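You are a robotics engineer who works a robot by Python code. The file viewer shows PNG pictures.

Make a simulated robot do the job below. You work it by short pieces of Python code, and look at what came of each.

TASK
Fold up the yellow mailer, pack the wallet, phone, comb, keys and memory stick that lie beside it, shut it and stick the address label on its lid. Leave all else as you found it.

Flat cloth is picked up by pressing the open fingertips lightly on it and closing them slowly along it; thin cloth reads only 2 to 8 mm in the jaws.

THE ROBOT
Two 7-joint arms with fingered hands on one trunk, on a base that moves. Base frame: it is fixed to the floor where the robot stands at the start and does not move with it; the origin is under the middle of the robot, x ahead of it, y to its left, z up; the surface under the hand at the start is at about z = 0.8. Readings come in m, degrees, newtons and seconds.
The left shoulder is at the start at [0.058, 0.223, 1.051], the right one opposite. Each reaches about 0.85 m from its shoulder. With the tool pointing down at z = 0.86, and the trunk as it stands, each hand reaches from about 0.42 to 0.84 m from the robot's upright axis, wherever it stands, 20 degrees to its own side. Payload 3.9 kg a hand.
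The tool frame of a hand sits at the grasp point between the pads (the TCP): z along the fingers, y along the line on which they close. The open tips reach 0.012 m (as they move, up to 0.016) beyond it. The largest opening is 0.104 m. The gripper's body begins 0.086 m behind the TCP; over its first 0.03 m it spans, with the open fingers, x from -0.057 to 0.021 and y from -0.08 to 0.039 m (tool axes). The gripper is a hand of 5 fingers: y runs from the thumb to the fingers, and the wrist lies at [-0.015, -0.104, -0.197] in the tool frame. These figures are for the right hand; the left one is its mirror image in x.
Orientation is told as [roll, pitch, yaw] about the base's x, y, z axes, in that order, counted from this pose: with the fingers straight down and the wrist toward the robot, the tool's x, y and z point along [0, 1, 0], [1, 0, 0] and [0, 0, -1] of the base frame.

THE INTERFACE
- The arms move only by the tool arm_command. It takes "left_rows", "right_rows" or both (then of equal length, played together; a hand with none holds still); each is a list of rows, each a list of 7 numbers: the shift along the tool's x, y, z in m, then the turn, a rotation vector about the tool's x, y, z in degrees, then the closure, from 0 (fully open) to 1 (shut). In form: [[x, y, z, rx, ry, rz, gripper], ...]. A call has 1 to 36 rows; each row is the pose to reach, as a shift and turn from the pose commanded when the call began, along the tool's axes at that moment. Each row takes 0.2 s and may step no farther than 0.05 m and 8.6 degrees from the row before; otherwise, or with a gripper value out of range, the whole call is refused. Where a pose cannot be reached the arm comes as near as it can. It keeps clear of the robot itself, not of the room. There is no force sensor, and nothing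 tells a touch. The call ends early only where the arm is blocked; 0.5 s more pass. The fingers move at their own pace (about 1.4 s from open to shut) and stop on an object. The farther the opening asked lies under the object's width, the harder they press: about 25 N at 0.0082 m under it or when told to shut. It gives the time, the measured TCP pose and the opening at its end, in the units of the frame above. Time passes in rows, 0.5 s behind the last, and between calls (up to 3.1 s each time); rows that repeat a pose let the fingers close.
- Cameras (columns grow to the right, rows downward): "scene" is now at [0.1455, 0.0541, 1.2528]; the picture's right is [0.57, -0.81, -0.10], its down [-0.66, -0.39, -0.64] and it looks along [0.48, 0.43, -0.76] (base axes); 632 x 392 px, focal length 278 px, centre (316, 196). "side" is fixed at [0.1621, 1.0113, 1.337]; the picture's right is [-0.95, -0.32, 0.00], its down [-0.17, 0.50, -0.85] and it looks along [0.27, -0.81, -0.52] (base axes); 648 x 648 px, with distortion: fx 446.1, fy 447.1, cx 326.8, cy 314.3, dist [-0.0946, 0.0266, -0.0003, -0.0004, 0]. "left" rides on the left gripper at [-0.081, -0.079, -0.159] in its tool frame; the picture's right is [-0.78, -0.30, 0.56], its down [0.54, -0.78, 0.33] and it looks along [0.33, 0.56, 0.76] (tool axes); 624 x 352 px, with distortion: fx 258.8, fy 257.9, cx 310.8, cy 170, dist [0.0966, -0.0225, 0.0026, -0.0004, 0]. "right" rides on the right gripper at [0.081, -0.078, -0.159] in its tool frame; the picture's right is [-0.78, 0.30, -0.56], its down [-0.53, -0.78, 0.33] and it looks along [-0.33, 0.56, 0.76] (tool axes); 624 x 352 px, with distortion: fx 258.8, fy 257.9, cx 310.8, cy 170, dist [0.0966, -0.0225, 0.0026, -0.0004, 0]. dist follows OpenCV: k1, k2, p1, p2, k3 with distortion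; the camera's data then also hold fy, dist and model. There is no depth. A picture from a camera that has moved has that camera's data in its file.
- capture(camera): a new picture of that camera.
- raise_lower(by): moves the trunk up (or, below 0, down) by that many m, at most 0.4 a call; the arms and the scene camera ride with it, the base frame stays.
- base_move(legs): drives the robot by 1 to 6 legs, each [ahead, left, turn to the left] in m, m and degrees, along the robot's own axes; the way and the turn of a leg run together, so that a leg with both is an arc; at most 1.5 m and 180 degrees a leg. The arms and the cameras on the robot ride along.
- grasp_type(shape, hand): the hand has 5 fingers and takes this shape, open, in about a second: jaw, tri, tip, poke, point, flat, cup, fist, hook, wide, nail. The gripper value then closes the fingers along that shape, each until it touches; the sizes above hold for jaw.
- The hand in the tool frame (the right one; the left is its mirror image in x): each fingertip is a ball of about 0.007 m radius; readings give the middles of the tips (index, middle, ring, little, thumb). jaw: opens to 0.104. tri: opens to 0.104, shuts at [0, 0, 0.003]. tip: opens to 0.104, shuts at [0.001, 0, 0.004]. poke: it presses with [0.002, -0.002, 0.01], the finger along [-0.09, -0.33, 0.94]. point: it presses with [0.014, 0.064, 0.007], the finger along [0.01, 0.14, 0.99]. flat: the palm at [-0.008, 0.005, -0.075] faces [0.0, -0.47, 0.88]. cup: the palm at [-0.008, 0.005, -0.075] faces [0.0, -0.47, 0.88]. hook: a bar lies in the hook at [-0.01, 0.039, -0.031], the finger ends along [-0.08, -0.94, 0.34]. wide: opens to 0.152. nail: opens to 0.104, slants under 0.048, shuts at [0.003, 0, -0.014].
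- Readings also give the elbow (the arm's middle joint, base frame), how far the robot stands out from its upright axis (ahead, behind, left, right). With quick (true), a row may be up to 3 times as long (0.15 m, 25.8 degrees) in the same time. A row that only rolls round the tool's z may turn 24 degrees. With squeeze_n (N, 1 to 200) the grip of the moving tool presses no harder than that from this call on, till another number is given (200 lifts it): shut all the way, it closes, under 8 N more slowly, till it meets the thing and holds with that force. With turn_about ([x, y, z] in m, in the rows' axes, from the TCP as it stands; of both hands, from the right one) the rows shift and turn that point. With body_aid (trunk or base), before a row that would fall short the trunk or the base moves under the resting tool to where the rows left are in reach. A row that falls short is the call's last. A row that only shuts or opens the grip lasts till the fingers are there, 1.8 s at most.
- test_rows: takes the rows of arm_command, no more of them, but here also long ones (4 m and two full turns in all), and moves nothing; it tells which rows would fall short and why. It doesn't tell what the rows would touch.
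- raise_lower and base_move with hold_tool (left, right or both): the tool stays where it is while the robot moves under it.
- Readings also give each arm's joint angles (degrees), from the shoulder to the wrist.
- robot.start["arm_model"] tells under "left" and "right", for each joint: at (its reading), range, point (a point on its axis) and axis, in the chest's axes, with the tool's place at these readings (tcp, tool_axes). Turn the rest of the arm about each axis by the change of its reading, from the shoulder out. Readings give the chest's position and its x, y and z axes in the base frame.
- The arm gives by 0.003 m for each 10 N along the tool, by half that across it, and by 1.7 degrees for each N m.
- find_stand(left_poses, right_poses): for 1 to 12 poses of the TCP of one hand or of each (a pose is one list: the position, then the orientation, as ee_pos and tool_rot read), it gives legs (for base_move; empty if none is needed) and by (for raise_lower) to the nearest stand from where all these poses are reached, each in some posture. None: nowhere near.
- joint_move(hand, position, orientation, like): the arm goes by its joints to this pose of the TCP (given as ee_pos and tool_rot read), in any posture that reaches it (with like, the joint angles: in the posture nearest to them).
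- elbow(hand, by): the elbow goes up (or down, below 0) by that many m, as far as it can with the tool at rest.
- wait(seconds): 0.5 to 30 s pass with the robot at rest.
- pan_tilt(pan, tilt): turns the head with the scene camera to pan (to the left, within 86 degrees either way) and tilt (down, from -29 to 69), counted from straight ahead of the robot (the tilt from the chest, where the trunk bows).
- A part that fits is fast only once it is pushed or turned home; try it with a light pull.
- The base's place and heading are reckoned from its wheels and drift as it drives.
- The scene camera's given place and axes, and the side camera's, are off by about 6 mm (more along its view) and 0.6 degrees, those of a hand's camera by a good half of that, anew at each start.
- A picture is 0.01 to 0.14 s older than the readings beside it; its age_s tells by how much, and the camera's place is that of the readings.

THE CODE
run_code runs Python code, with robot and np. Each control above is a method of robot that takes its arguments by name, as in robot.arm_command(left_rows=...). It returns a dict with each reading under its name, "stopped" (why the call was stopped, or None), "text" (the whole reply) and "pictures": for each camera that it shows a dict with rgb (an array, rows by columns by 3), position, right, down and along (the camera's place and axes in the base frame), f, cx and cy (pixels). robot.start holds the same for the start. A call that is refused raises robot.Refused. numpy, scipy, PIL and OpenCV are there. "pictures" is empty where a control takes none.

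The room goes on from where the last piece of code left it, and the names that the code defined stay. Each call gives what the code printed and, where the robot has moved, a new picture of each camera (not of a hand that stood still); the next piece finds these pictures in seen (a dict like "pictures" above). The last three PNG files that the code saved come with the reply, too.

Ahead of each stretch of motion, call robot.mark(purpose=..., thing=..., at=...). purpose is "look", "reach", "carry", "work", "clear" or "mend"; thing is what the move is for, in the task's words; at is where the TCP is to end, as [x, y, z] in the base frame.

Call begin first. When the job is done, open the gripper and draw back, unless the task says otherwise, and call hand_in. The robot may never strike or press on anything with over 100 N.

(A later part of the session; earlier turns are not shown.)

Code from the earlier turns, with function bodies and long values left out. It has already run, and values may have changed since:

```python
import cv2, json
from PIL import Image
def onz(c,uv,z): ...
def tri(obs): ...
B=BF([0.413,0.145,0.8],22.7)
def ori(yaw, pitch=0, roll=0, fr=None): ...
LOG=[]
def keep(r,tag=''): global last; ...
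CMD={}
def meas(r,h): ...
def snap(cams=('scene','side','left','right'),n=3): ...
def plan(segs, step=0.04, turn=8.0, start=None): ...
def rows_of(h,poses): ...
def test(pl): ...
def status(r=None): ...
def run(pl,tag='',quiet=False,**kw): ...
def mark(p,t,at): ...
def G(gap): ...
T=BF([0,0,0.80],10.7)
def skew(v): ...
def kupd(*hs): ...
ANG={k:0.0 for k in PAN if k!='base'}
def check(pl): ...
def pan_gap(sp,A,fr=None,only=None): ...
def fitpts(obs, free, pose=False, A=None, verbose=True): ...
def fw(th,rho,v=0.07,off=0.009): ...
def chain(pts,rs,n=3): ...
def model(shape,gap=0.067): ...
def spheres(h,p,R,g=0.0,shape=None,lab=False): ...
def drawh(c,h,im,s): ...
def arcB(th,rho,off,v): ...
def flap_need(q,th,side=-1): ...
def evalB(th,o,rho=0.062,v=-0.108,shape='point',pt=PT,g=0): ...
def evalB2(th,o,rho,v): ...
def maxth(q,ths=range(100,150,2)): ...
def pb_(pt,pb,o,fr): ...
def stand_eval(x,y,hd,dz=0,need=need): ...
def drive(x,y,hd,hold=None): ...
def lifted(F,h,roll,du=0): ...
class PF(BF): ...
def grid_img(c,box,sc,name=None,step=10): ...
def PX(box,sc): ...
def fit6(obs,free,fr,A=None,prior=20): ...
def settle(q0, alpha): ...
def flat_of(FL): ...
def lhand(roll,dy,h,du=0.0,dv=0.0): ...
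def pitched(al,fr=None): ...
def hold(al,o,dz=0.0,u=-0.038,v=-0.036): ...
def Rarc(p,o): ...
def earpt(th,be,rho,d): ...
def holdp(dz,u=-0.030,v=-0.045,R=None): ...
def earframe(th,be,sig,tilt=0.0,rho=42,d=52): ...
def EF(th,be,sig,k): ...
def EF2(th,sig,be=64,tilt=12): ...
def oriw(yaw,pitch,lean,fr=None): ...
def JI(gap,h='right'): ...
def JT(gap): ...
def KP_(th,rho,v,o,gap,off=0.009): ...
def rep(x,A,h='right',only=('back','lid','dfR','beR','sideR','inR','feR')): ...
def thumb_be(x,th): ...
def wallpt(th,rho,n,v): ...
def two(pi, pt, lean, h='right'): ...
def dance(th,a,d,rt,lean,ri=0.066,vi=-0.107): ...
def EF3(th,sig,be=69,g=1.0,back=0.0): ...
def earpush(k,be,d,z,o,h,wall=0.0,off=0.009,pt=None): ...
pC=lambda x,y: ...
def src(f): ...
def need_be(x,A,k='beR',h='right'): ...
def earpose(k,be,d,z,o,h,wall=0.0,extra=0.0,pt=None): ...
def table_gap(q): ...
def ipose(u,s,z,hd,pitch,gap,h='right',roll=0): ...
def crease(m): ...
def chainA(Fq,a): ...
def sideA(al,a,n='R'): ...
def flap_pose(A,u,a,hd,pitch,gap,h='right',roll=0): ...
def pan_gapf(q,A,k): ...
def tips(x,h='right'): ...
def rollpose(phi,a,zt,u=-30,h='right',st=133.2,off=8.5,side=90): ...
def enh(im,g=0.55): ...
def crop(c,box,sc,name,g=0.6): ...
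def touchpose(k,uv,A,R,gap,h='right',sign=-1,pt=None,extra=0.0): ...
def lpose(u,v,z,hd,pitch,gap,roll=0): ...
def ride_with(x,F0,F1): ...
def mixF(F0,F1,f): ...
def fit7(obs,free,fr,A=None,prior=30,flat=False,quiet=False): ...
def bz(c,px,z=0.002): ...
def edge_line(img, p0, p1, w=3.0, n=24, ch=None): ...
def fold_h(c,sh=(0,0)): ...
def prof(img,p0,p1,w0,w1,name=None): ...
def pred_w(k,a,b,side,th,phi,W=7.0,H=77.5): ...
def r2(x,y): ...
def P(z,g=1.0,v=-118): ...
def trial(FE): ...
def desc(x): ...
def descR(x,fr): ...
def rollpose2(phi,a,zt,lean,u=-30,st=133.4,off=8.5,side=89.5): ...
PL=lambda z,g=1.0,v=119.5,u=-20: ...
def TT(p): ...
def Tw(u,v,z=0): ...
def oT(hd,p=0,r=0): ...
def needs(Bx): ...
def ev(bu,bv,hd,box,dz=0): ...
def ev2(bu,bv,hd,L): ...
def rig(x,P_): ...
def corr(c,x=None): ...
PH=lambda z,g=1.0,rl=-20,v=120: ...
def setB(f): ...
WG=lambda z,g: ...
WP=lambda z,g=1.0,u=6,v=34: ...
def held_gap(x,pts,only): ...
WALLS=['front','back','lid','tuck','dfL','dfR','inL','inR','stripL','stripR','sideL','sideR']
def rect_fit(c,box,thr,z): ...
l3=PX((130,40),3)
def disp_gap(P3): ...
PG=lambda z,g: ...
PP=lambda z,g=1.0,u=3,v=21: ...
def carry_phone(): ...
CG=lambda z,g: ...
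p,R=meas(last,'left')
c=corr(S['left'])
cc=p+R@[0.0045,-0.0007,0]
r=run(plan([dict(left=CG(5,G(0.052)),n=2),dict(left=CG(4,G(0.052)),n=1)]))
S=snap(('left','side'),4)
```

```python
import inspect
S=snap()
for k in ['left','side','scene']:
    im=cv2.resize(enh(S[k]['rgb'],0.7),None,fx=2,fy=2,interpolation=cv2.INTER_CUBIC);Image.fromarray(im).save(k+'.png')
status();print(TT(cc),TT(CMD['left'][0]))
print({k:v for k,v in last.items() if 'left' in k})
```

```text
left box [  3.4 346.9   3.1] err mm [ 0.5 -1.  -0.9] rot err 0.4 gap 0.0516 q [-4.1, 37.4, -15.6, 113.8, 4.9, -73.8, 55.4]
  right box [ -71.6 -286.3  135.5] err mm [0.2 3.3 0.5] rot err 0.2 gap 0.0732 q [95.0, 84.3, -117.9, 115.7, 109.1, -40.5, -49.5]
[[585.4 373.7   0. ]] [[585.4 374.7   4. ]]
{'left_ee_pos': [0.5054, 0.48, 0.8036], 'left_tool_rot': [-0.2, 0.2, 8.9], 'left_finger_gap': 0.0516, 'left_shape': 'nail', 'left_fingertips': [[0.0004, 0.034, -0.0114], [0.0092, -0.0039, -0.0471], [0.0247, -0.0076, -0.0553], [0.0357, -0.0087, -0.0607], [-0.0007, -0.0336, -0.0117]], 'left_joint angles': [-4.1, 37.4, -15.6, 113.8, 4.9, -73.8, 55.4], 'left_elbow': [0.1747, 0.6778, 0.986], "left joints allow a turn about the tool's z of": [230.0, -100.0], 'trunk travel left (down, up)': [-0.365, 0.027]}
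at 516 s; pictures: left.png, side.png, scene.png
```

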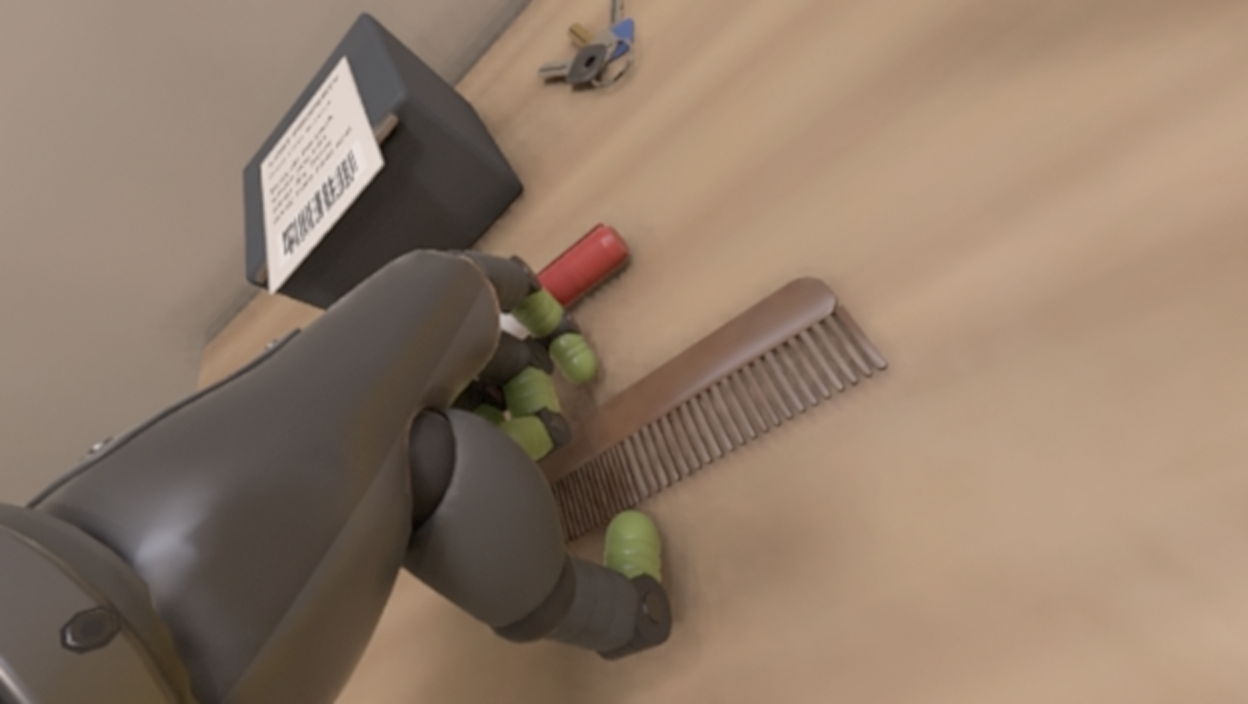

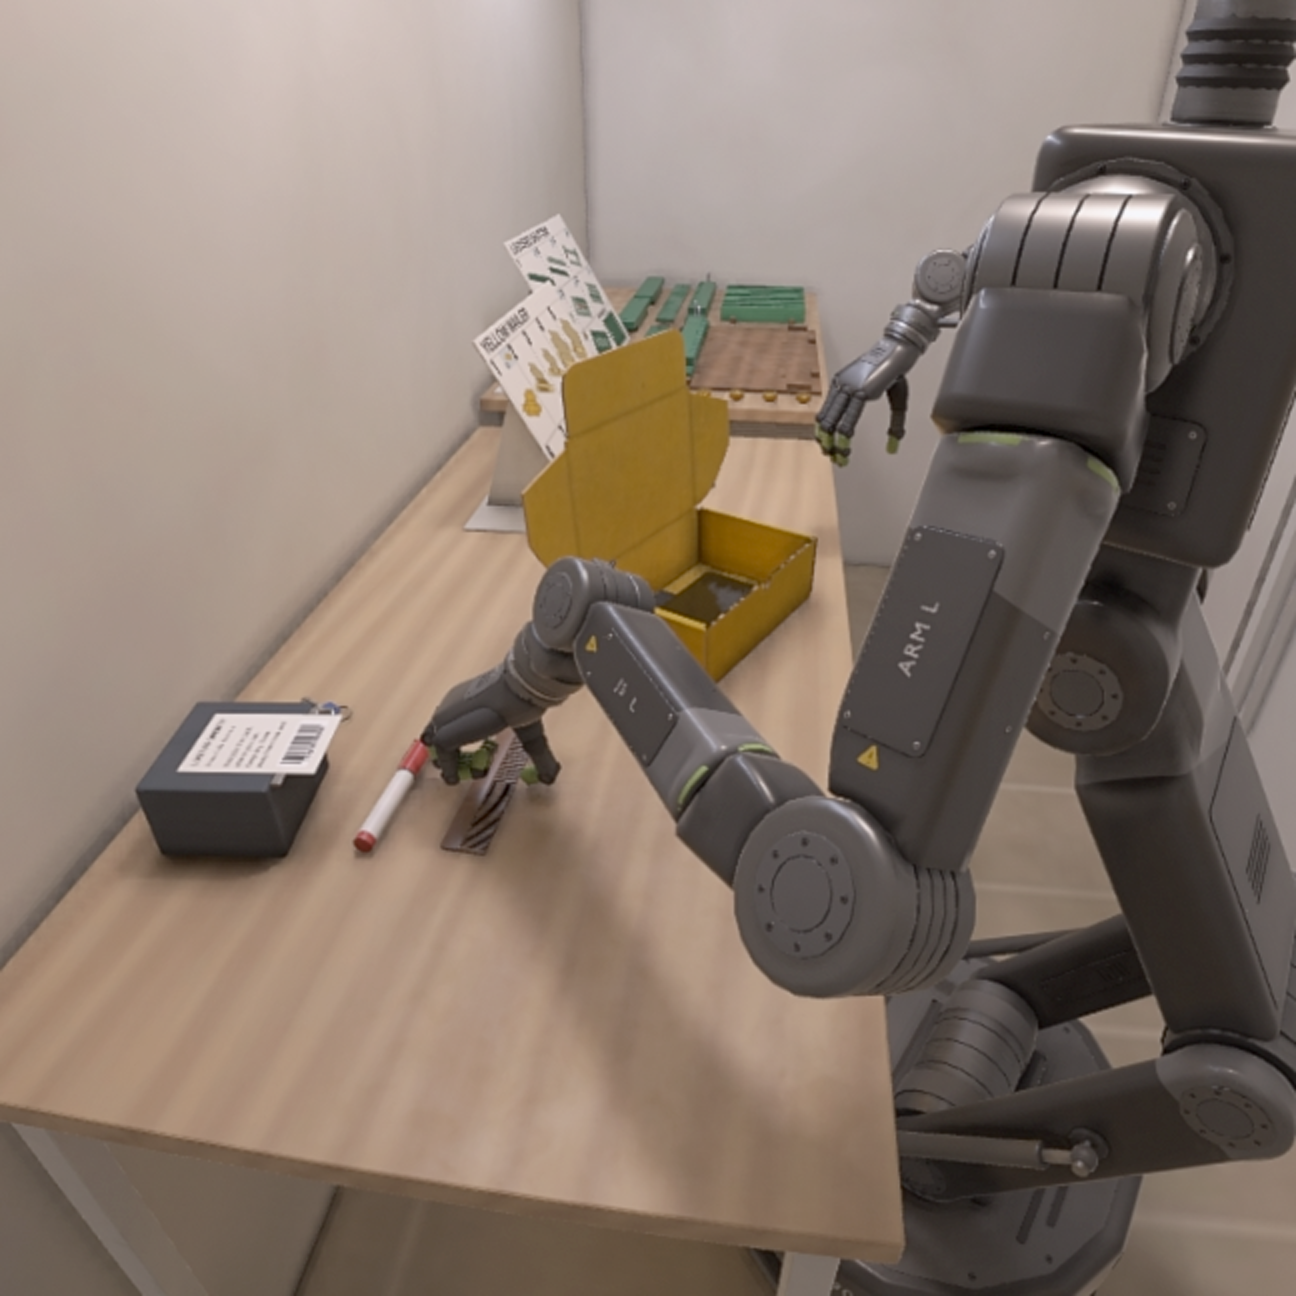

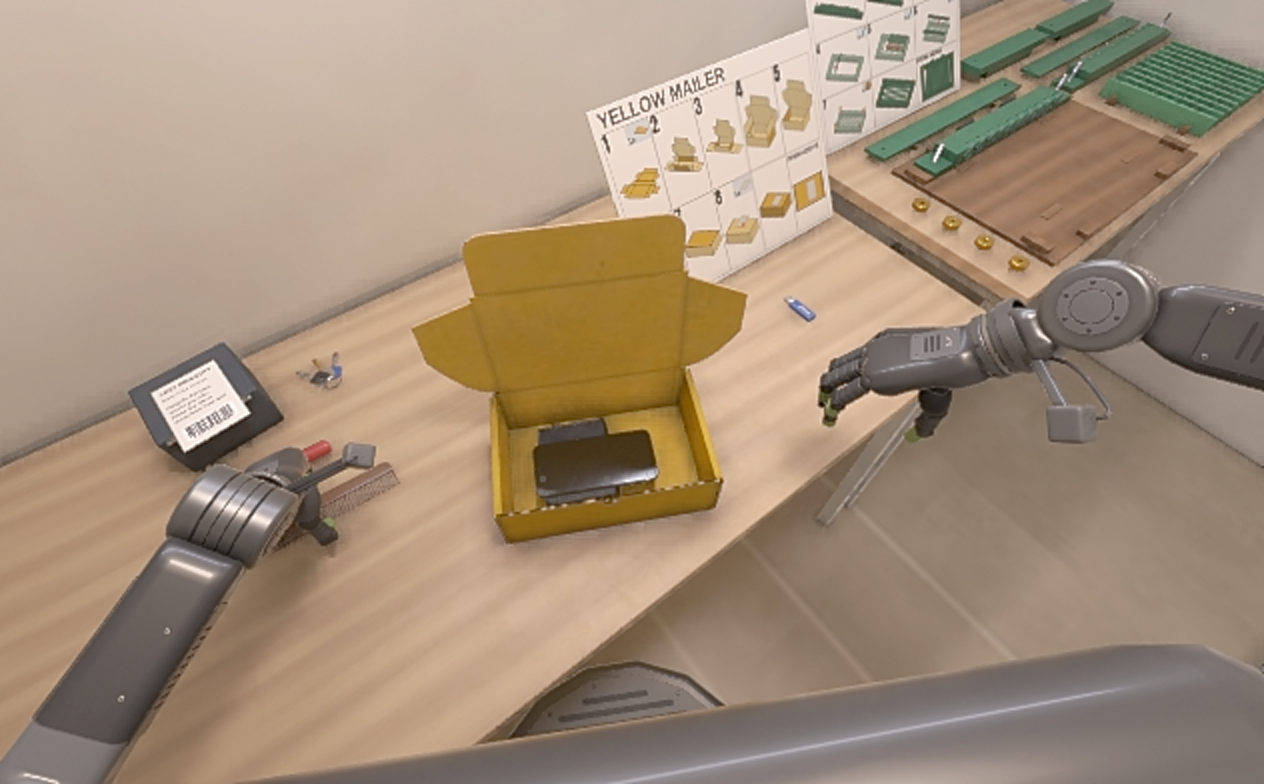

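```python
mark('reach','comb',CG(-7,0)[0])
pl=plan([dict(left=CG(-2,G(0.0485))),dict(left=CG(-7,G(0.0485)))])
r=run(pl,'comb down')
print(r['left_fingertips'],r['left_ee_pos'])
```

```text
t 516.9 rows 2
  left box [  4.3 346.8  -6.4] err mm [ 1.4 -1.2  0.6] rot err 0.3 gap 0.0481 q [-4.5, 36.8, -15.9, 112.4, 4.0, -72.2, 55.6]
  right box [ -71.6 -286.5  135.5] err mm [0.1 3.  0.5] rot err 0.2 gap 0.0732 q [95.0, 84.3, -117.9, 115.7, 109.1, -40.5, -49.5]
[[-0.0008, 0.0311, -0.0139], [0.0092, -0.0039, -0.0471], [0.0247, -0.0076, -0.0553], [0.0368, -0.008, -0.0628], [-0.0003, -0.0325, -0.0143]] [0.5062, 0.4796, 0.7941]
at 517 s; pictures: scene, left, side
```

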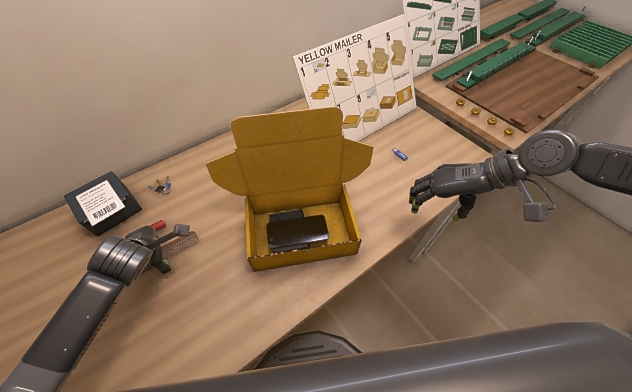

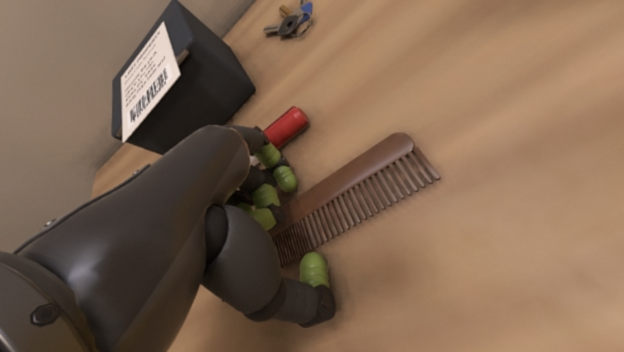

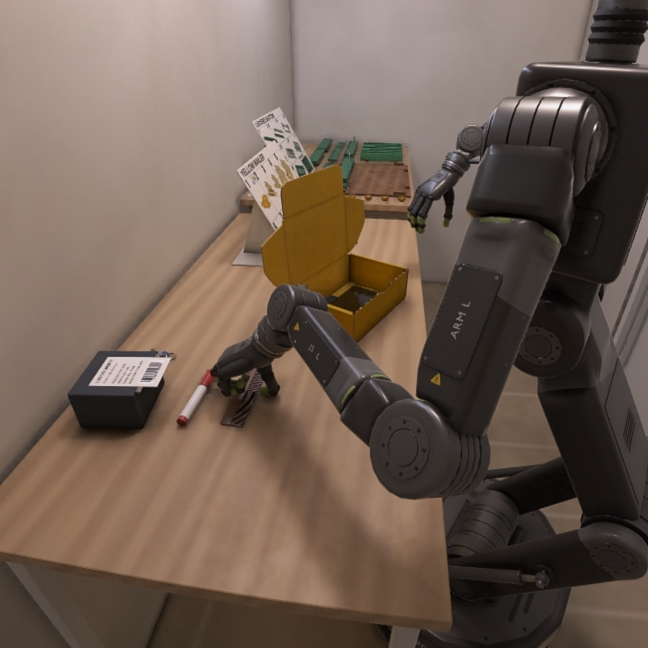

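```python
pl=plan([dict(left=CG(-8,G(0.0485)))]);pl['left'].append(CG(-8,1.0))
r=run(pl,'comb shut',squeeze_n=5)
print(r['left_fingertips'],r['left_ee_pos'])
```

```text
t 517.8 rows 2
  left box [  2.3 345.8  -7.8] err mm [-0.6 -2.2  0.2] rot err 0.4 gap 0.0390 q [-4.5, 36.7, -16.0, 112.3, 3.7, -72.0, 55.7]
  right box [ -71.7 -286.4  135.4] err mm [0.1 3.1 0.4] rot err 0.2 gap 0.0732 q [95.0, 84.3, -117.9, 115.7, 109.1, -40.5, -49.5]
[[-0.0014, 0.025, -0.0145], [0.0092, -0.0039, -0.0471], [0.0257, -0.0078, -0.0557], [0.037, -0.008, -0.0616], [-0.0022, -0.0257, -0.0146]] [0.504, 0.4792, 0.7927]
at 518 s; pictures: scene, left, side
```

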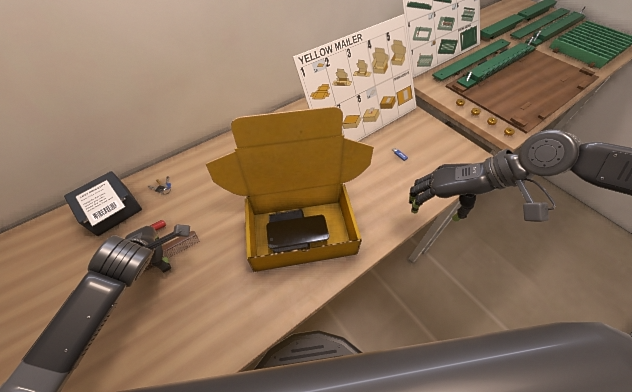

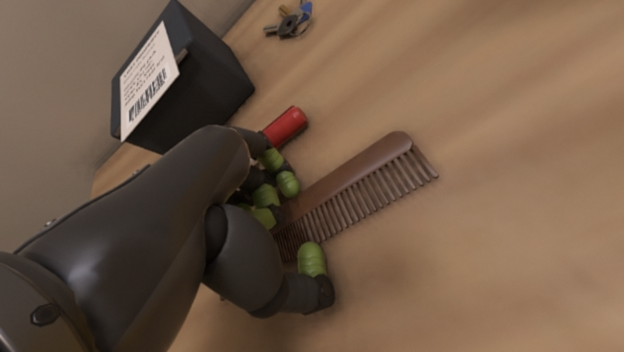

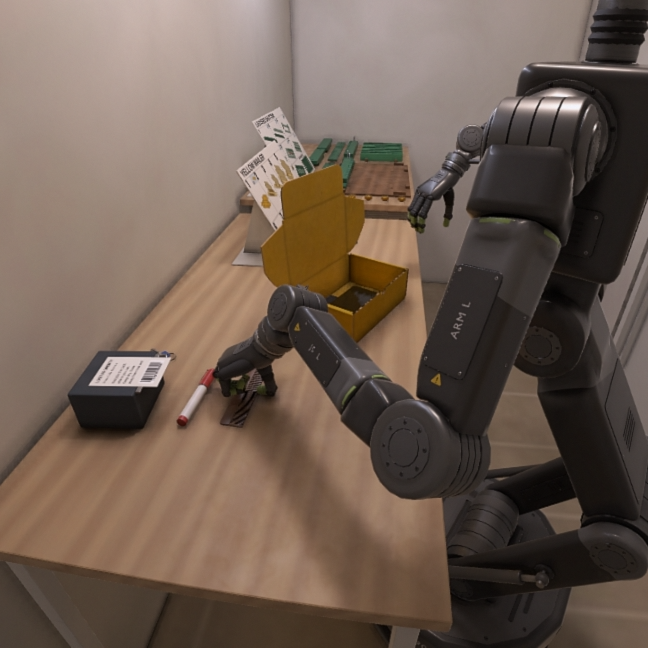

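```python
cpts=np.array([[x,y,z] for x in np.linspace(-0.09,0.09,13) for y in (-0.021,0.021) for z in (-0.008,-0.012)])
gq=G(0.039)
PC=lambda z,g,u=0,v=5:(B.w(np.array([u,v,z])/1000),ori(0),g)
for z in (110,80,50,25):
    x=PC(z,gq);print(z,rep(x,ANG,'left',only=WALLS),round(held_gap(x,cpts,WALLS)))
x=PC(25,G(0.052));print('open',rep(x,ANG,'left',only=WALLS))
mark('carry','comb',PC(25,1)[0])
pl=plan([dict(left=CG(24,1.0),step=0.008)])
r=run(pl,'comb lift')
print(r['left_fingertips'],r['left_ee_pos'])
```

```text
110 low 115 thumb | front 47th back 55in lid 30in tuck 67in dfL 78cu sideL 93cu stripL 88cu inL 88cu dfR 111in sideR 126in stripR 120in inR 120in 44
80 low 85 thumb | front 27th back 37in lid 28in tuck 87in dfL 77cu sideL 74cu stripL 69cu inL 69cu dfR 110in sideR 119in stripR 113in inR 113in 23
50 low 55 thumb | front 22th back 27in lid 26in tuck 111in dfL 75cu sideL 64cu stripL 58cu inL 58cu dfR 110in sideR 116in stripR 109in inR 109in 22
25 low 30 thumb | front 22th back 24in lid 28in tuck 131pa dfL 75cu sideL 63cu stripL 56cu inL 56cu dfR 110in sideR 104ca stripR 102ca inR 102ca 22
open low 24 thumb | front 20th back 23in lid 28in tuck 131pa dfL 75cu sideL 63cu stripL 56cu inL 56cu dfR 110in sideR 104ca stripR 102ca inR 102ca
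t 519.1 rows 4
  left box [  1.8 345.7  21.6] err mm [-1.1 -2.3 -2.4] rot err 0.4 gap 0.0339 q [-3.7, 38.0, -14.5, 116.8, 6.2, -76.9, 54.8]
  right box [ -71.5 -286.4  135.5] err mm [0.3 3.2 0.5] rot err 0.2 gap 0.0732 q [95.0, 84.3, -117.9, 115.7, 109.1, -40.5, -49.5]
[[-0.0022, 0.0235, -0.0131], [0.0095, -0.0035, -0.0568], [0.0248, -0.0057, -0.0642], [0.0367, -0.0074, -0.0692], [-0.0022, -0.0257, -0.0146]] [0.5035, 0.4792, 0.8221]
at 519 s; pictures: scene, left, side
```

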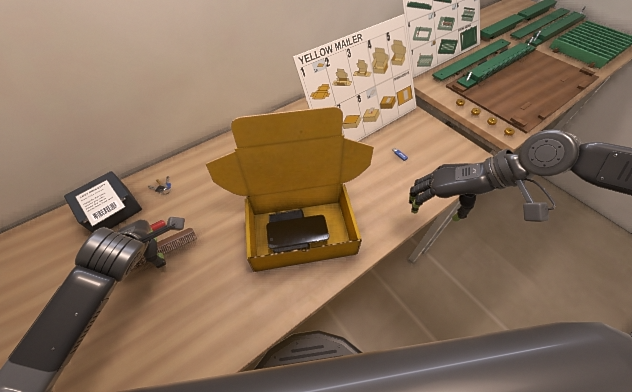

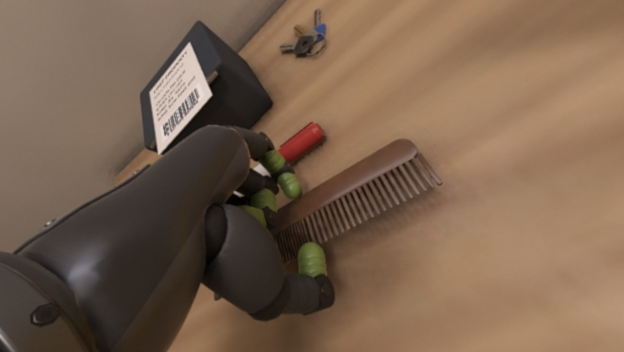

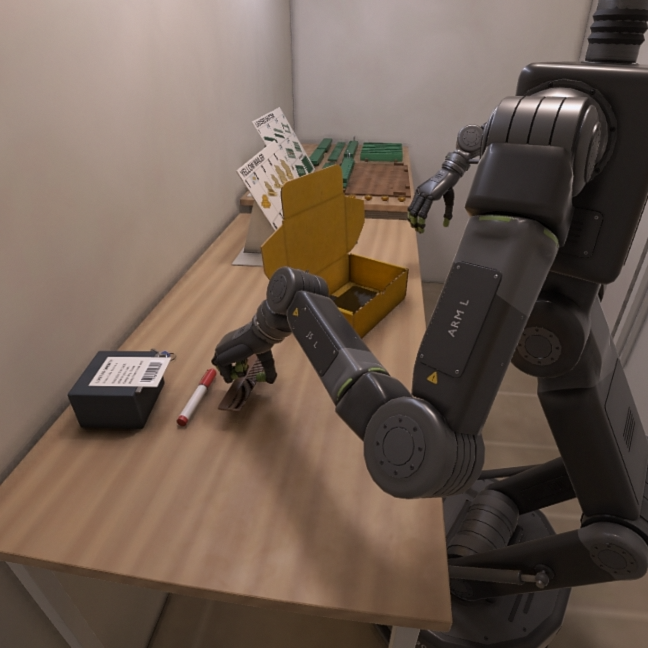

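```python
a=dict(seen['left'],name='left');b=dict(seen['side'],name='side')
crop(a,(200,110,470,330),4,'a.png',0.6);crop(b,(170,320,310,440),8,'b.png',0.6)
```

```text
at 519 s; pictures: a.png, b.png
```

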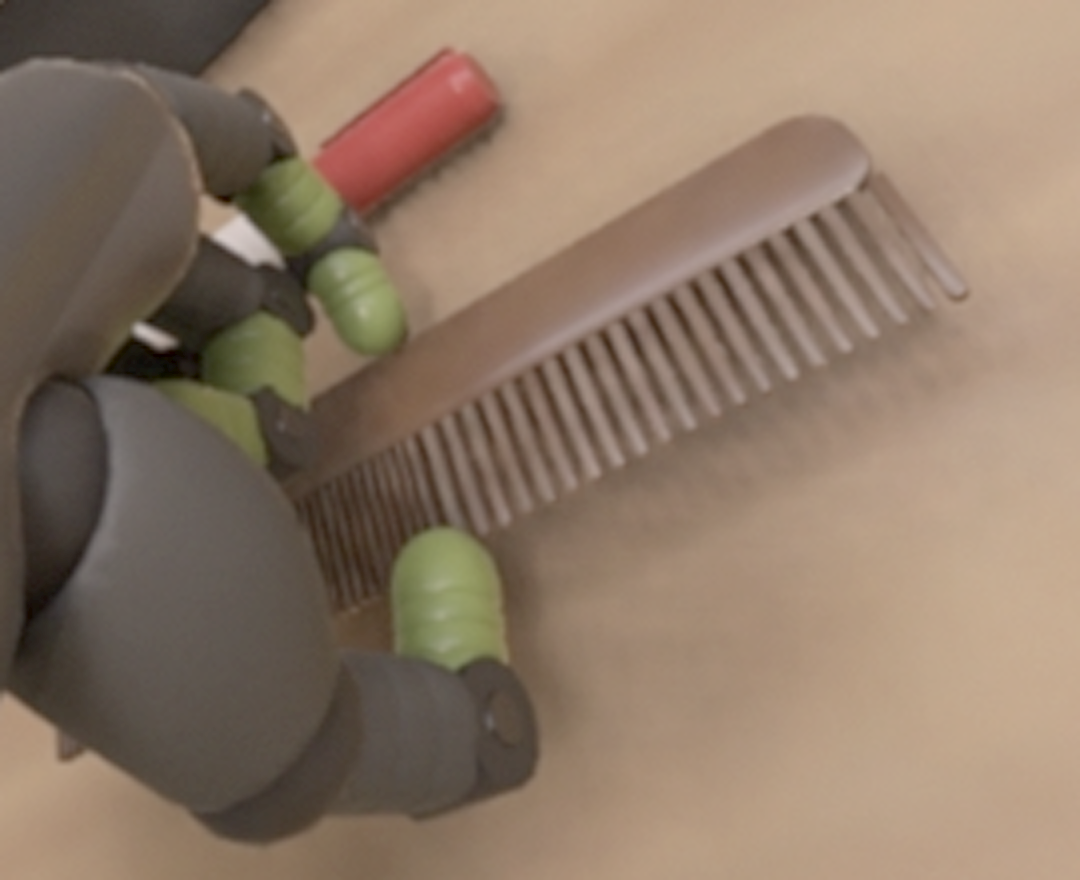

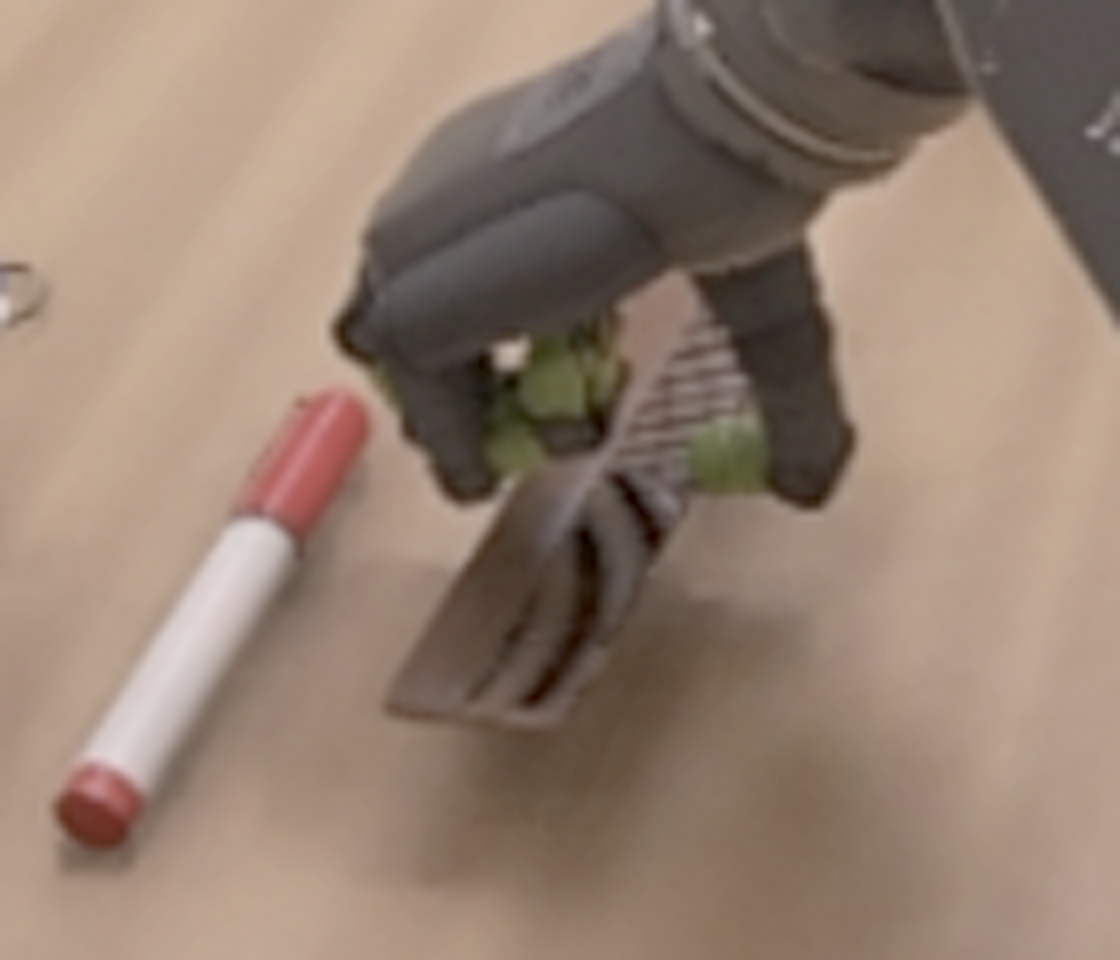

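```python
p0=B.b(CMD['left'][0])*1000
segs=[dict(left=(B.w(np.array([0,335,60])/1000),ori(20),1.0),step=0.016),
      dict(left=(B.w(np.array([-5,290,108])/1000),ori(12),1.0),step=0.025),
      dict(left=(B.w(np.array([-5,230,118])/1000),ori(4),1.0),step=0.03),
      dict(left=(B.w(np.array([-3,40,112])/1000),ori(0),1.0),step=0.033),
      dict(left=PC(95,1.0,-1,8),step=0.025),
      dict(left=PC(50,1.0),step=0.023),
      dict(left=PC(30,1.0),step=0.012)]
pl=plan(segs)
for x in pl['left']:
    q=spheres('left',x[0],x[1],gq);g=pan_gap(q,ANG,only=WALLS);print(np.round(B.b(x[0])*1000),min(v[0] for v in g.values()),round(held_gap(x,cpts,WALLS)))
t=test(pl)
if 'short' not in t['text']:
    r=run(pl,'comb carry');print(r['left_fingertips'])
```

```text
[  2. 344.  36.] 123 124
[  1. 339.  48.] 126 114
[  0. 335.  60.] 131 105
[ -2. 320.  76.] 139 86
[ -3. 305.  92.] 126 71
[ -5. 290. 108.] 111 61
[ -5. 270. 111.] 91 57
[ -5. 250. 115.] 71 55
[ -5. 230. 118.] 53 48
[ -5. 198. 117.] 34 45
[ -4. 167. 116.] 32 44
[ -4. 135. 115.] 34 43
[ -4. 103. 114.] 34 42
[ -3.  72. 113.] 34 41
[ -3.  40. 112.] 34 40
[ -2.  24. 103.] 32 32
[-1.  8. 95.] 30 30
[-1.  6. 72.] 23 20
[ 0.  5. 50.] 22 22
[ 0.  5. 40.] 22 22
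[ 0.  5. 30.] 22 22
TEST 21 every row is in reach
left fingertips at the last pose, as now bent (base frame): [[0.436, 0.142, 0.843], [0.413, 0.159, 0.887], [0.414, 0.175, 0.894], [0.416, 0.187, 0.899], [0.387, 0.155, 0.845]]
t 524.2 rows 21
  left box [ 1.5  2.3 27.7] err mm [ 1.5 -2.7 -2.3] rot err 0.2 gap 0.0337 q [20.3, 5.8, -53.9, 102.2, -10.8, -88.6, 56.0]
  right box [ -70.8 -286.6  135.7] err mm [1.  3.  0.7] rot err 0.2 gap 0.0732 q [95.0, 84.2, -117.9, 115.8, 108.9, -40.3, -49.2]
[[-0.0022, 0.0235, -0.0131], [0.0095, -0.0035, -0.0568], [0.025, -0.0052, -0.0637], [0.0372, -0.006, -0.0688], [-0.0022, -0.0257, -0.0146]]
at 524 s; pictures: scene, left, side
```

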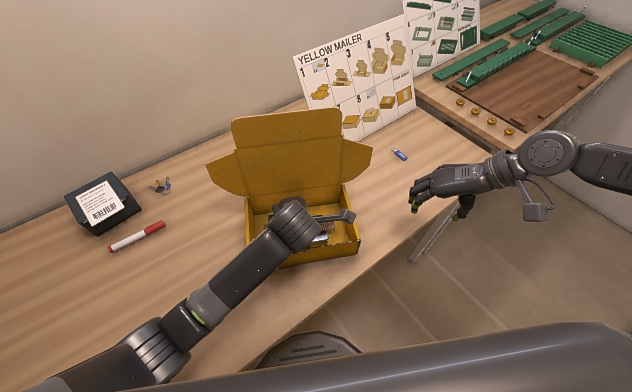

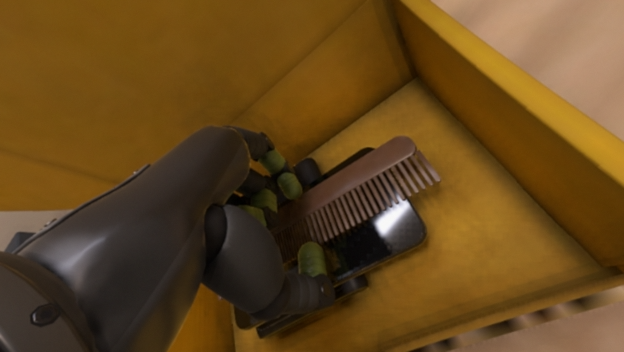

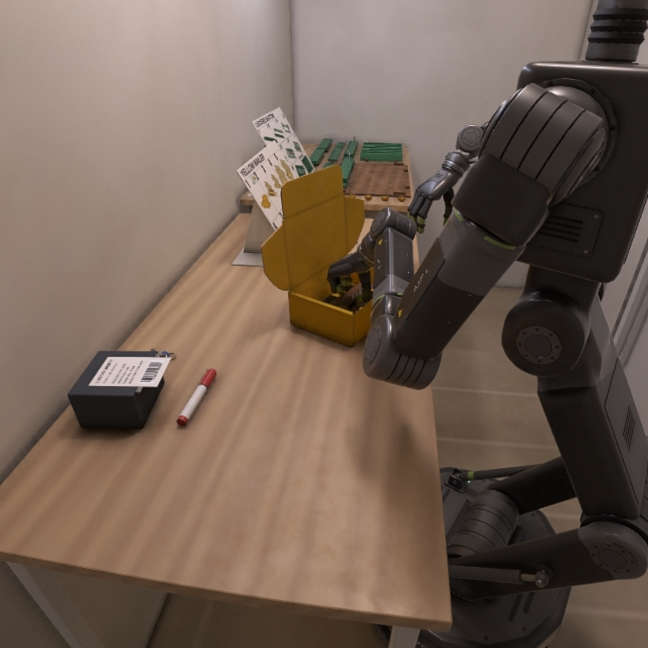

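```python
pl=plan([dict(left=PC(27,1.0,-1,9))]);pl['left'].append(PC(27,G(0.05),-1,9))
r=run(pl,'comb release',quiet=True)
mark('clear','comb',PC(115,1)[0])
pl=plan([dict(left=PC(45,G(0.052),-1,9),step=0.02),dict(left=PC(115,G(0.052),-3,20),step=0.04)])
r=run(pl,'comb clear')
```

```text
t 526.9 rows 3
  left box [ -0.8  18.4 114.8] err mm [ 2.2 -1.6 -0.2] rot err 0.3 gap 0.0520 q [25.2, 5.0, -49.9, 114.1, -6.9, -103.4, 50.5]
  right box [ -70.6 -286.4  135.7] err mm [1.1 3.1 0.7] rot err 0.2 gap 0.0732 q [95.0, 84.2, -117.9, 115.8, 108.9, -40.4, -49.2]
at 527 s; pictures: scene, left, side
```

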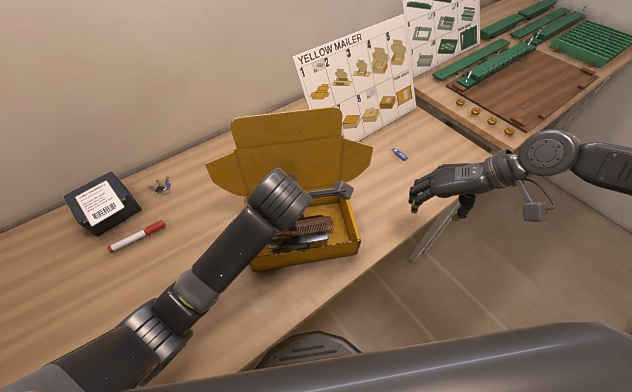

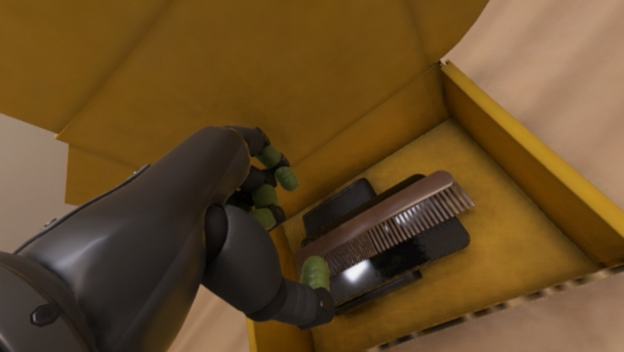

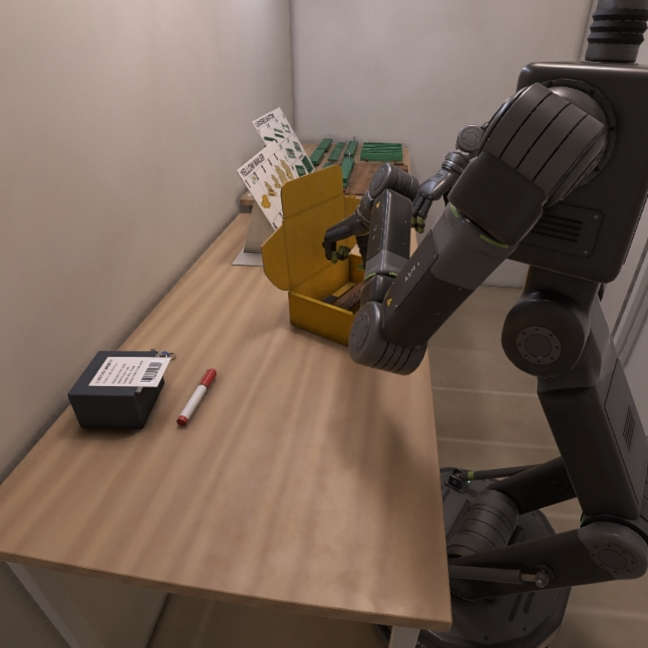

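```python
crop(S['left'],(255,0,335,55),14,'a.png',0.6)
S2=snap(('scene','side'),6)
crop(S2['scene'],(135,165,185,205),20,'b.png',0.7)
crop(a,(270,0,340,65),14,'c.png',0.6)
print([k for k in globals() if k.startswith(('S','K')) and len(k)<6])
```

```text
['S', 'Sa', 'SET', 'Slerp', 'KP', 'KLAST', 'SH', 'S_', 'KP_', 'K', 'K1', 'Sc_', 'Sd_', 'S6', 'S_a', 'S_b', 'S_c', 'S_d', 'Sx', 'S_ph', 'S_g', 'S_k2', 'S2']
at 527 s; pictures: a.png, b.png, c.png
```

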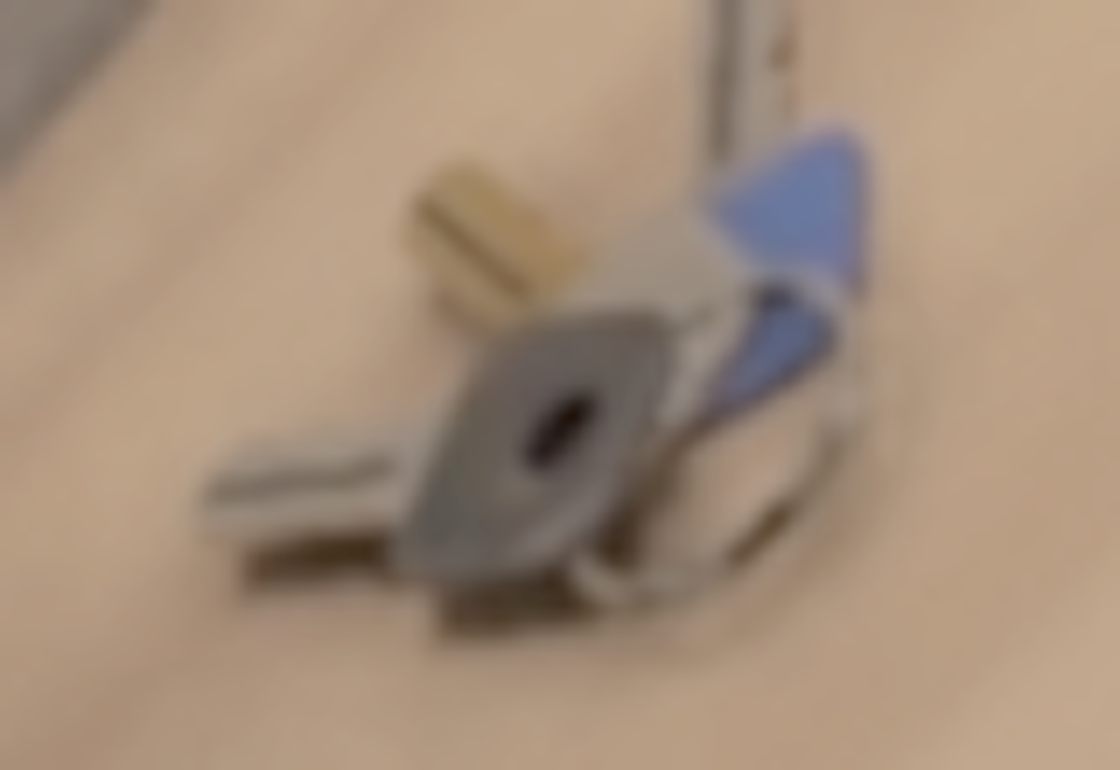

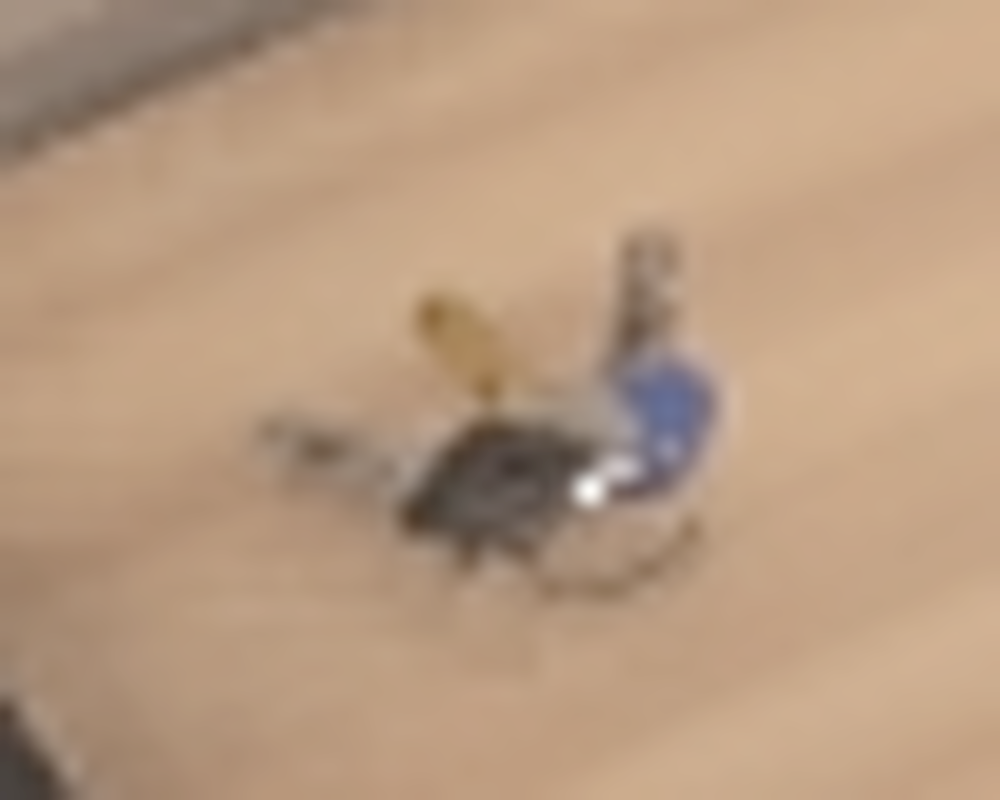

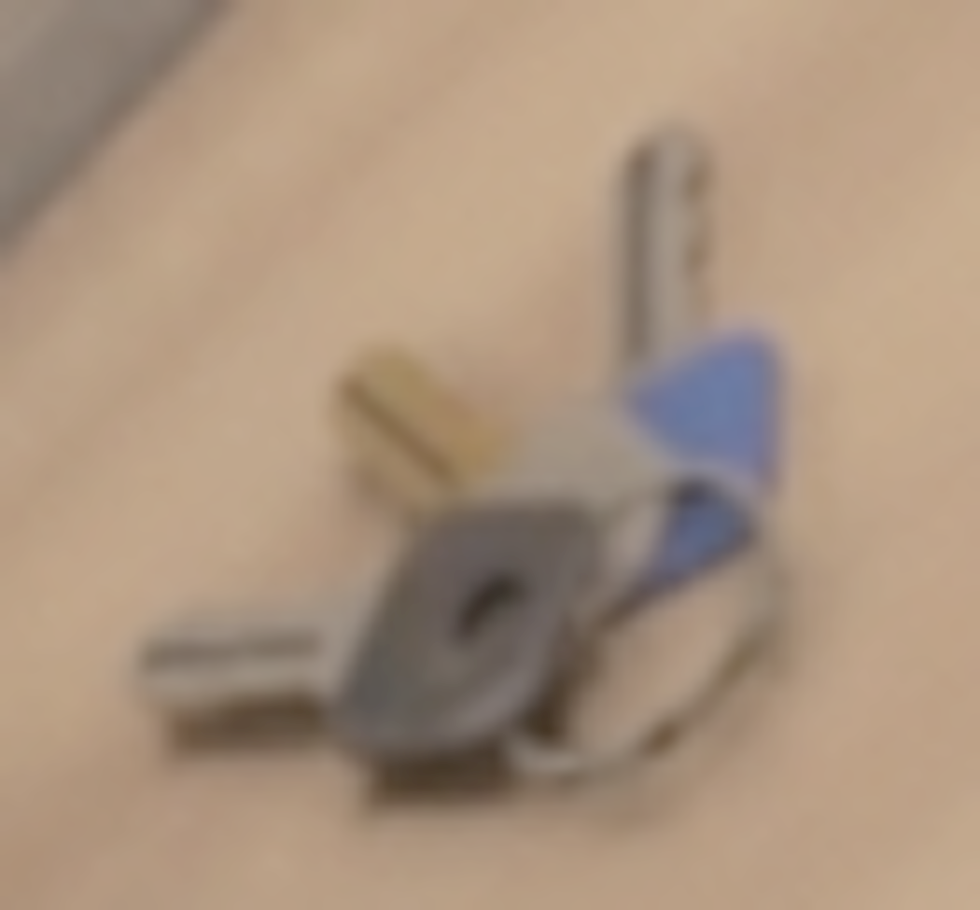

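```python
ks=PX((135,165),20);kl=PX((270,0),14)
cs=corr(S2['scene']);cl=corr(a)
P={'dark tip':((260,435),(140,665)),'gold tip':((428,305),(360,355)),'blue tip':((650,235),(675,125)),'dark L':((405,520),(335,730)),'dark T':((485,420),(430,515)),'dark R':((590,455),(595,505)),'blue c':((705,375),(770,335)),'hole':((515,465),(487,605)),'ring f':((600,595),(680,725))}
for k,(p,q) in P.items():
    w,e=tri([(cs,ks(*p)),(cl,kl(*q))]);print(k,TT(w),e,'| z3 scene',TT(onz(cs,ks(*p),0.8035)),'left',TT(onz(cl,kl(*q),0.8035)))
```

```text
dark tip [[812.7 332.8   6.2]] [0.0018, 0.0018] | z3 scene [[816.1 331.6   3. ]] left [[818.2 335.4   3. ]]
gold tip [[822.9 304.5   5.6]] [0.0006, 0.0006] | z3 scene [[825.5 304.2   3. ]] left [[827.9 305.4   3. ]]
blue tip [[822.2 274.    0.3]] [0.0004, 0.0004] | z3 scene [[819.1 273.4   3. ]] left [[817.7 274.7   3. ]]
dark L [[785.9 321.2   5.6]] [0.0018, 0.0018] | z3 scene [[788.5 319.8   3. ]] left [[790.2 323.5   3. ]]
dark T [[795.9 305.8   6.8]] [0.0016, 0.0016] | z3 scene [[799.5 304.6   3. ]] left [[802.8 307.7   3. ]]
dark R [[781.1 295.5   6.5]] [0.0012, 0.0012] | z3 scene [[784.2 294.6   3. ]] left [[787.2 296.7   3. ]]
blue c [[794.2 277.6  -2. ]] [0.0011, 0.0011] | z3 scene [[788.5 276.2   3. ]] left [[787.  278.9   3. ]]
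hole [[792.8 306.2  -0.5]] [0.0019, 0.0019] | z3 scene [[788.8 303.9   3. ]] left [[787.8 307.8   3. ]]
ring f [[758.1 301.4   3.6]] [0.0006, 0.0006] | z3 scene [[758.9 302.1   3. ]] left [[758.6 300.8   3. ]]
at 527 s; pictures: none, as the robot has not moved
```

```python
seen_g=set()
for tag,r in LOG:
    if r.get('left_shape') in('tri','tip'):
        g=round(r['left_finger_gap'],3)
        if g not in seen_g: seen_g.add(g);print(tag,r['left_shape'],g,np.round(np.array(r['left_fingertips'])*1000).tolist())
for hd in (45,20,0,-20,-45,-65,-90):
    x=(Tw(785,300,12),oT(hd),0.4)
    pl=plan([dict(left=(B.w(np.array([-5,260,120])/1000),ori(10),0.4)),dict(left=(Tw(740,300,90),oT(hd),0.4)),dict(left=x)])
    t=robot.test_rows(left_rows=rows_of('left',pl['left'][-36:]));print(hd,len(pl['left']),t['text'][:200].replace('\n',' | '))
```

```text
tri 0.098 [[-8.0, 60.0, 3.0], [9.0, 59.0, 4.0], [25.0, -7.0, -52.0], [37.0, -9.0, -57.0], [-0.0, -59.0, 2.0]]
 tri 0.083 [[-9.0, 49.0, 4.0], [9.0, 48.0, 4.0], [25.0, -7.0, -56.0], [36.0, -9.0, -62.0], [0.0, -49.0, 3.0]]
 tri 0.067 [[-9.0, 40.0, 5.0], [8.0, 42.0, 4.0], [25.0, -7.0, -61.0], [36.0, -7.0, -67.0], [-0.0, -40.0, 3.0]]
 tri 0.079 [[-9.0, 47.0, 4.0], [8.0, 46.0, 3.0], [25.0, -7.0, -56.0], [37.0, -8.0, -62.0], [1.0, -47.0, 3.0]]
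 tri 0.068 [[-9.0, 41.0, 5.0], [10.0, 41.0, 3.0], [25.0, -7.0, -60.0], [36.0, -8.0, -66.0], [0.0, -42.0, 3.0]]
 tri 0.025 [[-9.0, 21.0, 4.0], [9.0, 20.0, 4.0], [25.0, -6.0, -56.0], [36.0, -9.0, -63.0], [-0.0, -18.0, 2.0]]
45 18 every row is in reach | left fingertips at the last pose, as now bent (base frame): [[0.733, 0.474, 0.822], [0.705, 0.448, 0.858], [0.69, 0.455, 0.867], [0.681, 0.46, 0.873], [0.696, 0.418, 0.823]]
20 16 every row is in reach | left fingertips at the last pose, as now bent (base frame): [[0.743, 0.464, 0.822], [0.707, 0.452, 0.858], [0.696, 0.464, 0.867], [0.689, 0.473, 0.873], [0.686, 0.429, 0.823]]
0 16 every row is in reach | left fingertips at the last pose, as now bent (base frame): [[0.747, 0.453, 0.822], [0.709, 0.455, 0.858], [0.703, 0.47, 0.867], [0.7, 0.48, 0.873], [0.682, 0.44, 0.823]]
-20 16 every row is in reach | left fingertips at the last pose, as now bent (base frame): [[0.748, 0.442, 0.822], [0.712, 0.456, 0.858], [0.712, 0.473, 0.867], [0.712, 0.484, 0.873], [0.681, 0.452, 0.823]]
-45 16 every row is in reach | left fingertips at the last pose, as now bent (base frame): [[0.742, 0.429, 0.822], [0.717, 0.456, 0.858], [0.723, 0.471, 0.867], [0.728, 0.481, 0.873], [0.687, 0.466, 0.823]]
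-65 17 every row is in reach | left fingertips at the last pose, as now bent (base frame): [[0.735, 0.42, 0.822], [0.72, 0.455, 0.858], [0.731, 0.467, 0.867], [0.739, 0.475, 0.873], [0.695, 0.474, 0.823]]
-90 20 left hand would fall short: row 20 (row 20: the arm is stretched; short by 0.012 m and 0.0 degrees; the last pose is in reach with the trunk moved by -0.15 m; with body_aid the robot looks for a place
at 527 s; pictures: scene, side
```

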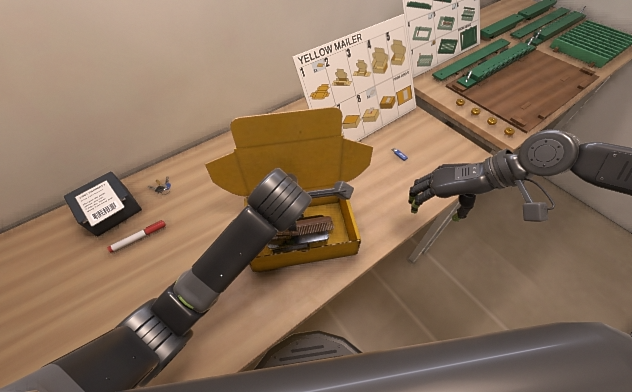

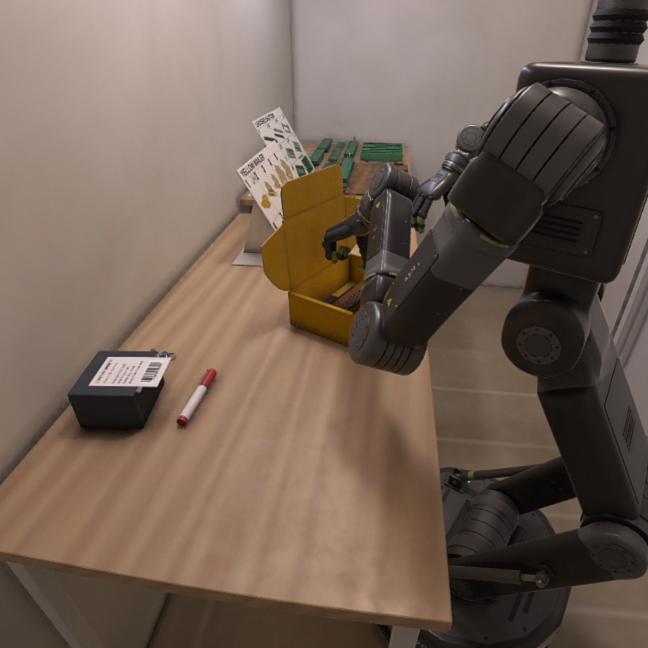

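```python
S3=snap(('right',),4)
crop(S2['scene'],(385,140,420,170),24,'a.png',0.7)
Image.fromarray(cv2.resize(enh(S3['right']['rgb'],0.7),None,fx=2,fy=2,interpolation=cv2.INTER_CUBIC)).save('b.png')
print(TT(CMD['right'][0]),np.round(T.R.T@CMD['right'][1],2))
```

```text
[[ 234.8 -162.9  135. ]] [[-0.59  0.81 -0.  ]
 [ 0.81  0.59  0.  ]
 [ 0.    0.   -1.  ]]
at 527 s; pictures: a.png, b.png
```

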